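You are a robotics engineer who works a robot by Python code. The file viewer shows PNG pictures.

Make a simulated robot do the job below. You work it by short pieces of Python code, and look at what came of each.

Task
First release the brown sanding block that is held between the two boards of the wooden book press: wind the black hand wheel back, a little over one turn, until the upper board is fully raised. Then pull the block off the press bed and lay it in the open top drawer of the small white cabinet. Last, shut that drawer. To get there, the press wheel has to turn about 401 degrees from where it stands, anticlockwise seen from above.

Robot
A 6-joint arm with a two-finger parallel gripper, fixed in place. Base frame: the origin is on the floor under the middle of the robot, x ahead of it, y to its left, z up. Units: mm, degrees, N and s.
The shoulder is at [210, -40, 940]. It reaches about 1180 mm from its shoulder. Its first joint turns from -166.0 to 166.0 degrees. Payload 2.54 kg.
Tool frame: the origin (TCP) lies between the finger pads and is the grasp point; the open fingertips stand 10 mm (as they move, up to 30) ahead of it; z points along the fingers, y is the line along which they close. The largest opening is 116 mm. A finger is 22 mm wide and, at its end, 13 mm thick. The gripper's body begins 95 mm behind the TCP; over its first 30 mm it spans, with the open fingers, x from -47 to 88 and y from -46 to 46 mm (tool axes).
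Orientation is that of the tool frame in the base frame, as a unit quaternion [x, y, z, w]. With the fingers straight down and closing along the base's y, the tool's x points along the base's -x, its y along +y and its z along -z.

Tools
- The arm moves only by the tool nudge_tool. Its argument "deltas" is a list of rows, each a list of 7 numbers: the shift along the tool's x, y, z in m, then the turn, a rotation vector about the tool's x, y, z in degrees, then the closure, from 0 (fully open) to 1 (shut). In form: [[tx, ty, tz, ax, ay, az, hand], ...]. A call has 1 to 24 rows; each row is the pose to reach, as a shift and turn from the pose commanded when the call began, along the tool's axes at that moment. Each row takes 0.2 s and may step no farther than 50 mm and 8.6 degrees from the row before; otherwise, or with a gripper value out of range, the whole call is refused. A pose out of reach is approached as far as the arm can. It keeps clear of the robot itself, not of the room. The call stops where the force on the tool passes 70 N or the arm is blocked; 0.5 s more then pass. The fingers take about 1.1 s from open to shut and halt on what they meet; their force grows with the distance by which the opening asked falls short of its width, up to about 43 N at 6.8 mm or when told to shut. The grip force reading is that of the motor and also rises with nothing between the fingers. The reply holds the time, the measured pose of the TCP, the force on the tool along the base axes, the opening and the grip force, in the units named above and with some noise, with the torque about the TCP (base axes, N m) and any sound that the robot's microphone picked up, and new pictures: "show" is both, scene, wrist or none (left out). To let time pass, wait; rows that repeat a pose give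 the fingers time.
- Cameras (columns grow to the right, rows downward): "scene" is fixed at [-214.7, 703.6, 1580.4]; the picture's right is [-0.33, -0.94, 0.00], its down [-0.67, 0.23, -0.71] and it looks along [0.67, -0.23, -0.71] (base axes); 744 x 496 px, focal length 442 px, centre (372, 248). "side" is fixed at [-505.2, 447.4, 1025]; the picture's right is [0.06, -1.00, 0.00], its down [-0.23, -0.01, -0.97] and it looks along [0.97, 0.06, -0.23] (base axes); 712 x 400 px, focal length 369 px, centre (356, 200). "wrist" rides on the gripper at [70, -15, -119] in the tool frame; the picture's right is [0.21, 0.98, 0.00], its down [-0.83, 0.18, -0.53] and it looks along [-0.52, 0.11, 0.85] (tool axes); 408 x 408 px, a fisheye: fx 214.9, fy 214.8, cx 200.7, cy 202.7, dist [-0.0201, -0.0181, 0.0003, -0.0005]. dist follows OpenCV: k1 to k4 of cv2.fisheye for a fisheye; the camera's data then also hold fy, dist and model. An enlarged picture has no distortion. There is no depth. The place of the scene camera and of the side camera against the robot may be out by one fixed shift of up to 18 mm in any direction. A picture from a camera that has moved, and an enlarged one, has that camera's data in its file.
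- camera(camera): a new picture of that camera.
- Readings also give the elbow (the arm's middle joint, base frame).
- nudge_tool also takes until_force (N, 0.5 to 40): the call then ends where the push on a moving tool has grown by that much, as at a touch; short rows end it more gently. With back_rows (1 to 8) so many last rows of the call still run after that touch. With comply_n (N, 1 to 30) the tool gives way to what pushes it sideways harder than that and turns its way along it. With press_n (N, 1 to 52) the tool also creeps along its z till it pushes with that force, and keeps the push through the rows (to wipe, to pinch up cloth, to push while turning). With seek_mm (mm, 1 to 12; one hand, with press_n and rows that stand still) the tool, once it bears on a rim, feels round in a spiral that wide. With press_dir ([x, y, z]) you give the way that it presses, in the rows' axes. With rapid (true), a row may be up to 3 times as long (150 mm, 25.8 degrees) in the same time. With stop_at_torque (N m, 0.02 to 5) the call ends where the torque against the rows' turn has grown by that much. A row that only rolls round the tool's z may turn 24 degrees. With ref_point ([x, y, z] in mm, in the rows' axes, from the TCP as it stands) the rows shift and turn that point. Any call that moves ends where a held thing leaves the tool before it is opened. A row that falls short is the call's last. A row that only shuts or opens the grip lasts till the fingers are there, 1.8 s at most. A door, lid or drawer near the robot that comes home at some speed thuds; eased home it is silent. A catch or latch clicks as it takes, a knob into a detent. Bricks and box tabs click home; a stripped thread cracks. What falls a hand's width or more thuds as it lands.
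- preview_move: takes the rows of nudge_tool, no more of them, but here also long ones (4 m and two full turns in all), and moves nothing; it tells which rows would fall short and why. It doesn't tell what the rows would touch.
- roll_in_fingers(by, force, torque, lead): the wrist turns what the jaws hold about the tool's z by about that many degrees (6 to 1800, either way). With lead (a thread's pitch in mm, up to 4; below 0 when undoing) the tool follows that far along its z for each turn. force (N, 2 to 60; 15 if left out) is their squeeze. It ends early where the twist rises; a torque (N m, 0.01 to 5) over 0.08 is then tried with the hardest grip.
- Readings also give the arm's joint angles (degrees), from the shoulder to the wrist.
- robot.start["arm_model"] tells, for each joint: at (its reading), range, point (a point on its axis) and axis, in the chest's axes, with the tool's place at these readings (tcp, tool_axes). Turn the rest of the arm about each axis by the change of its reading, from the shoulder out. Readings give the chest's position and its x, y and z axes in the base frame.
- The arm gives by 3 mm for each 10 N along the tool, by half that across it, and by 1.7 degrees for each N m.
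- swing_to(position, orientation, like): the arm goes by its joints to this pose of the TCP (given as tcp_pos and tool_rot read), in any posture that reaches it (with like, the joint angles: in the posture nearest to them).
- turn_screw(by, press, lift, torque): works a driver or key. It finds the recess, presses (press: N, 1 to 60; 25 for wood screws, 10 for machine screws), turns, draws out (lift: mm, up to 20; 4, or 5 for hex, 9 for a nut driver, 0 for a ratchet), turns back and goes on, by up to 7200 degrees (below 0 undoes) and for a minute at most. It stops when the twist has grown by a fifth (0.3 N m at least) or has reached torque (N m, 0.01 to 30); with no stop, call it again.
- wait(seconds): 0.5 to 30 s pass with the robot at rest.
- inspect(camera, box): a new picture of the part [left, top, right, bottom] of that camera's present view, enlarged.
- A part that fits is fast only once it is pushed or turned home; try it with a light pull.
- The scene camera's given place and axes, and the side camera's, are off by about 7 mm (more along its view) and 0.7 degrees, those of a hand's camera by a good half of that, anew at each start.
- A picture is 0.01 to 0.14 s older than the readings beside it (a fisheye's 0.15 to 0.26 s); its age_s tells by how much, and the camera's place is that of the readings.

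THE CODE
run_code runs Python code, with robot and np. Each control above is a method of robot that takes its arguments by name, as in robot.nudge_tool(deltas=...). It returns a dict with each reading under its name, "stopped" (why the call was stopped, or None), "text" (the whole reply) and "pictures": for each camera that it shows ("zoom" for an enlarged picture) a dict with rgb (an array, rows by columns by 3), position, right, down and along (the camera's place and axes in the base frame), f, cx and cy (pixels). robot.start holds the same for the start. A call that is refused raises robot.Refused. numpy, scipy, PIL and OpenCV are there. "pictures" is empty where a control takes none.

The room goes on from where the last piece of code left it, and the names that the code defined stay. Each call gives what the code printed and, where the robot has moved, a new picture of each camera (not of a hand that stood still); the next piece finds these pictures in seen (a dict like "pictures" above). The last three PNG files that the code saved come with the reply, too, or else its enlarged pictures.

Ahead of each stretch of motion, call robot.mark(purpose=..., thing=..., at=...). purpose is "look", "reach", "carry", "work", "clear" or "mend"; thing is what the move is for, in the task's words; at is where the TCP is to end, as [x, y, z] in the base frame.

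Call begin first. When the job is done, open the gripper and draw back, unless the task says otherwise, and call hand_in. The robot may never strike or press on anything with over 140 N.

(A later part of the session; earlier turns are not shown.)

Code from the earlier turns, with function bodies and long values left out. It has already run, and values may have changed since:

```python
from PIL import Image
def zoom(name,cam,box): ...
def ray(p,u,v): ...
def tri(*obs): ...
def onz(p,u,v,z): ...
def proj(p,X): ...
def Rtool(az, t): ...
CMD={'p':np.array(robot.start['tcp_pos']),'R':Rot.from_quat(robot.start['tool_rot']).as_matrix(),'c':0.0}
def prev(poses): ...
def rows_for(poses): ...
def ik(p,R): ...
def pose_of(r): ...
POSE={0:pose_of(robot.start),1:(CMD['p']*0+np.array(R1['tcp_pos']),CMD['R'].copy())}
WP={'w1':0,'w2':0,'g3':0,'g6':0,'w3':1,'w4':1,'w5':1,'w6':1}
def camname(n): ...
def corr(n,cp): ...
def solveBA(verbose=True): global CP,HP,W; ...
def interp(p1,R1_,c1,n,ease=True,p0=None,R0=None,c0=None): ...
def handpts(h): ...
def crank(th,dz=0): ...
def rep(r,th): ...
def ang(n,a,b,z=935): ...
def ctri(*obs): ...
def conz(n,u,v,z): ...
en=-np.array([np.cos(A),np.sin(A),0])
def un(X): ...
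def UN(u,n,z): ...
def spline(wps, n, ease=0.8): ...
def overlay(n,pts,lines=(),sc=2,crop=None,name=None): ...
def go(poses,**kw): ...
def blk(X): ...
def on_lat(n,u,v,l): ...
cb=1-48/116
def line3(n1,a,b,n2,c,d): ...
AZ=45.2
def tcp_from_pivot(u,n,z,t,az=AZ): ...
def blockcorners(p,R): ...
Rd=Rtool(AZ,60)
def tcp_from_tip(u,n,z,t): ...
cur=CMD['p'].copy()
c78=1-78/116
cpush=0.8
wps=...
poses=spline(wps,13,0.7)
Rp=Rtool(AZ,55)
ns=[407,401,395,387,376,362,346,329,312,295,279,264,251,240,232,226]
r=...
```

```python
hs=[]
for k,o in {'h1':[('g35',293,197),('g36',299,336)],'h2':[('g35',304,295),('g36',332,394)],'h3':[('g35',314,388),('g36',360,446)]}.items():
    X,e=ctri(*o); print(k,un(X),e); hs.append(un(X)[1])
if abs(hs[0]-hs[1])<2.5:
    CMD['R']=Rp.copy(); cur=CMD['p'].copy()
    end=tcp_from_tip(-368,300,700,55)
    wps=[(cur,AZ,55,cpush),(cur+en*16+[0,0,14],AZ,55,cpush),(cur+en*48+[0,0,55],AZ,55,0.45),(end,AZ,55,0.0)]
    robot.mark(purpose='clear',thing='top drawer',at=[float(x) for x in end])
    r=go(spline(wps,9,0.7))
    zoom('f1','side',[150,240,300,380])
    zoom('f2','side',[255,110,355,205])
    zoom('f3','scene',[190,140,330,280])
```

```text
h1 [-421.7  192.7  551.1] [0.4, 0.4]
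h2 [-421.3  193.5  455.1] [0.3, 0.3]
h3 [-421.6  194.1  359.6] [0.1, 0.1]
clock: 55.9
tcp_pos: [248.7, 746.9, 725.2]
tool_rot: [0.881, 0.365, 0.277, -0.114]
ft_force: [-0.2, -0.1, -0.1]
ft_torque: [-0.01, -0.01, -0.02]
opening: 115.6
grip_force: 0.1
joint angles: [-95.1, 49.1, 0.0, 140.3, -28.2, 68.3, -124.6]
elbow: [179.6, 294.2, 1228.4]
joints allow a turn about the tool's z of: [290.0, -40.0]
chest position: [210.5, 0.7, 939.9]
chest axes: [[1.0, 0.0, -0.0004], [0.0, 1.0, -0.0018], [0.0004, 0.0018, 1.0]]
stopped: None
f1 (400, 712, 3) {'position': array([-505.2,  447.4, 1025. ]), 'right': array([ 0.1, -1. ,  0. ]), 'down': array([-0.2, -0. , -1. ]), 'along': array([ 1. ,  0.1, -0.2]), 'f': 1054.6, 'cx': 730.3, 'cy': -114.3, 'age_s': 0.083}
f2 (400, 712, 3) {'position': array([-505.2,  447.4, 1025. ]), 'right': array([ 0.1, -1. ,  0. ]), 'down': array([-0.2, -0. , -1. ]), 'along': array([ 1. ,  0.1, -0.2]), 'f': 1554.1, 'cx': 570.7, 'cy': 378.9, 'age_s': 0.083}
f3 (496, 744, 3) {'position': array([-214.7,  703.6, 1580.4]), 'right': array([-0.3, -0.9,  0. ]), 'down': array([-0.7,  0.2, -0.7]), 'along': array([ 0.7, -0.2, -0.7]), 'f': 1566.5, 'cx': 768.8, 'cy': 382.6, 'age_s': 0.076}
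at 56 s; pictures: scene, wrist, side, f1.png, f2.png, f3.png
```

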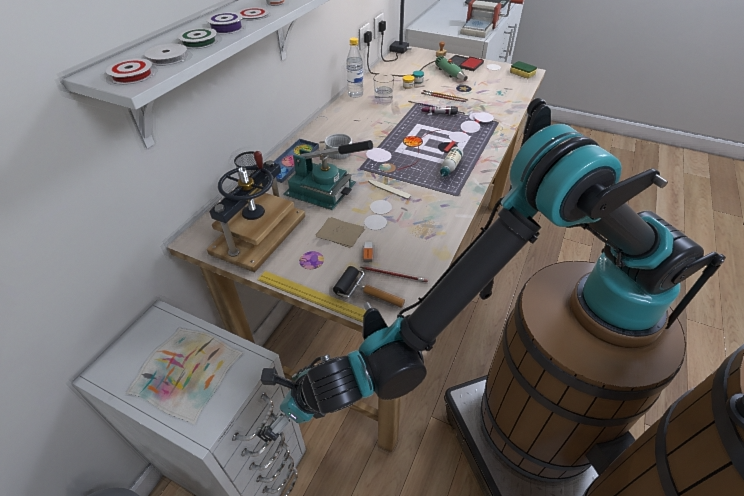

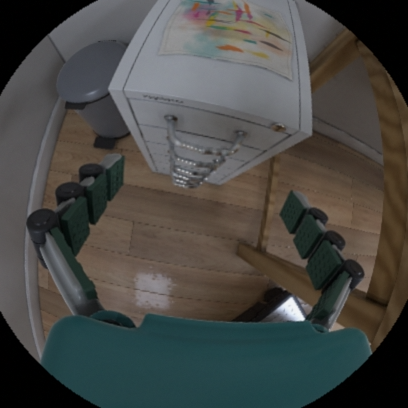

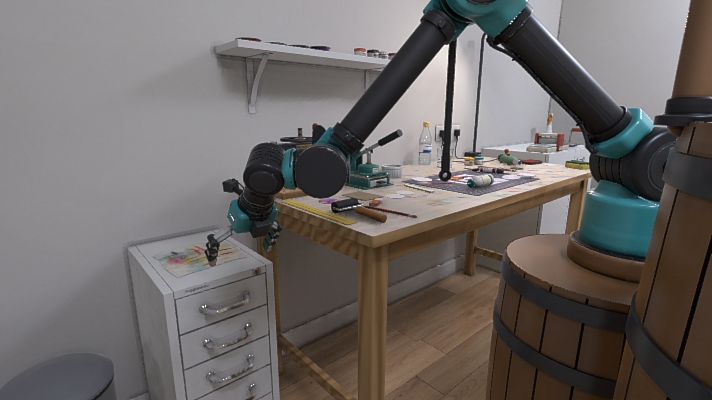

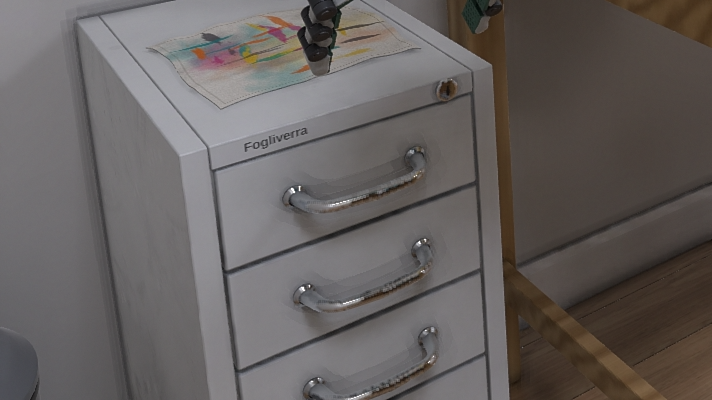

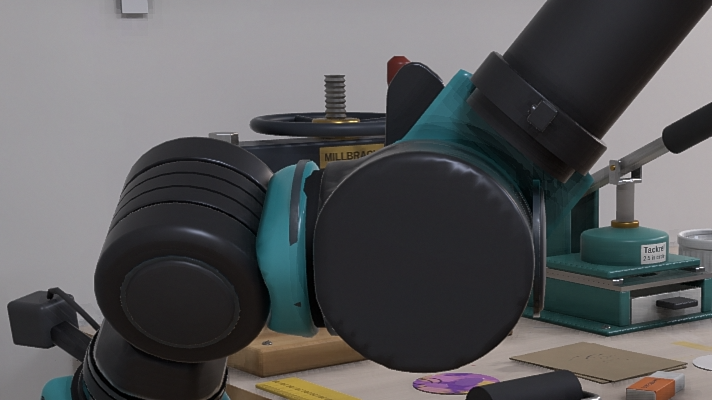

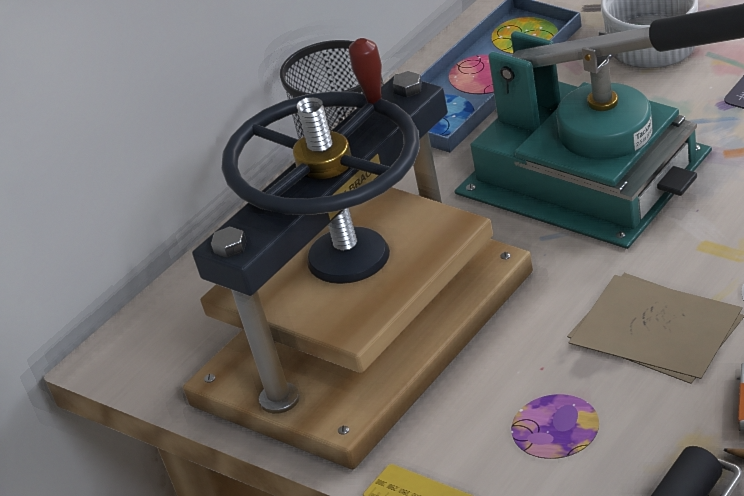

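```python
k0=conz('s1',398,67,985.6); k1=conz('f3',363,42,985.6); c=np.array([731.8,711.4])
f=lambda k: np.degrees(np.arctan2(k[1]-c[1],k[0]-c[0]))
print(f(k0),f(k1),360+f(k1)-f(k0))
a=robot.start['pictures']['scene']['rgb'].astype(float); b=seen['scene']['rgb'].astype(float)
Image.fromarray(np.clip(np.abs(a-b)*3,0,255).astype('uint8')).save('diff.png')
```

```text
-86.47290600675566 -46.35730378410635 400.1156022226493
at 56 s; pictures: diff.png
```

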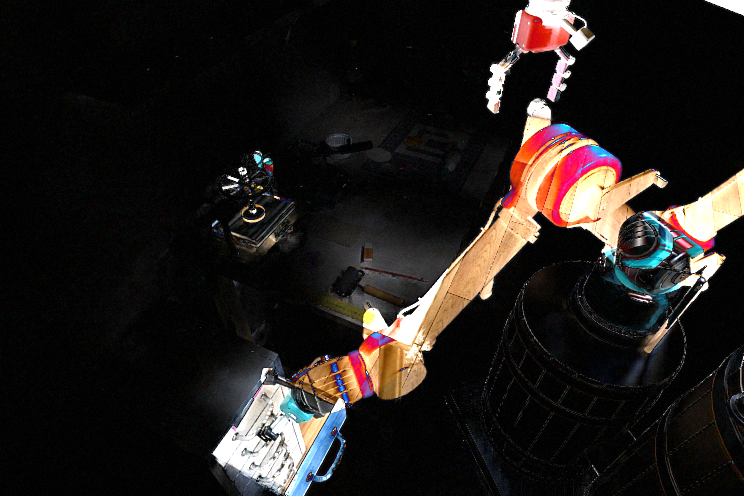

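Request:
hand_in()

```text
Handed in.
```

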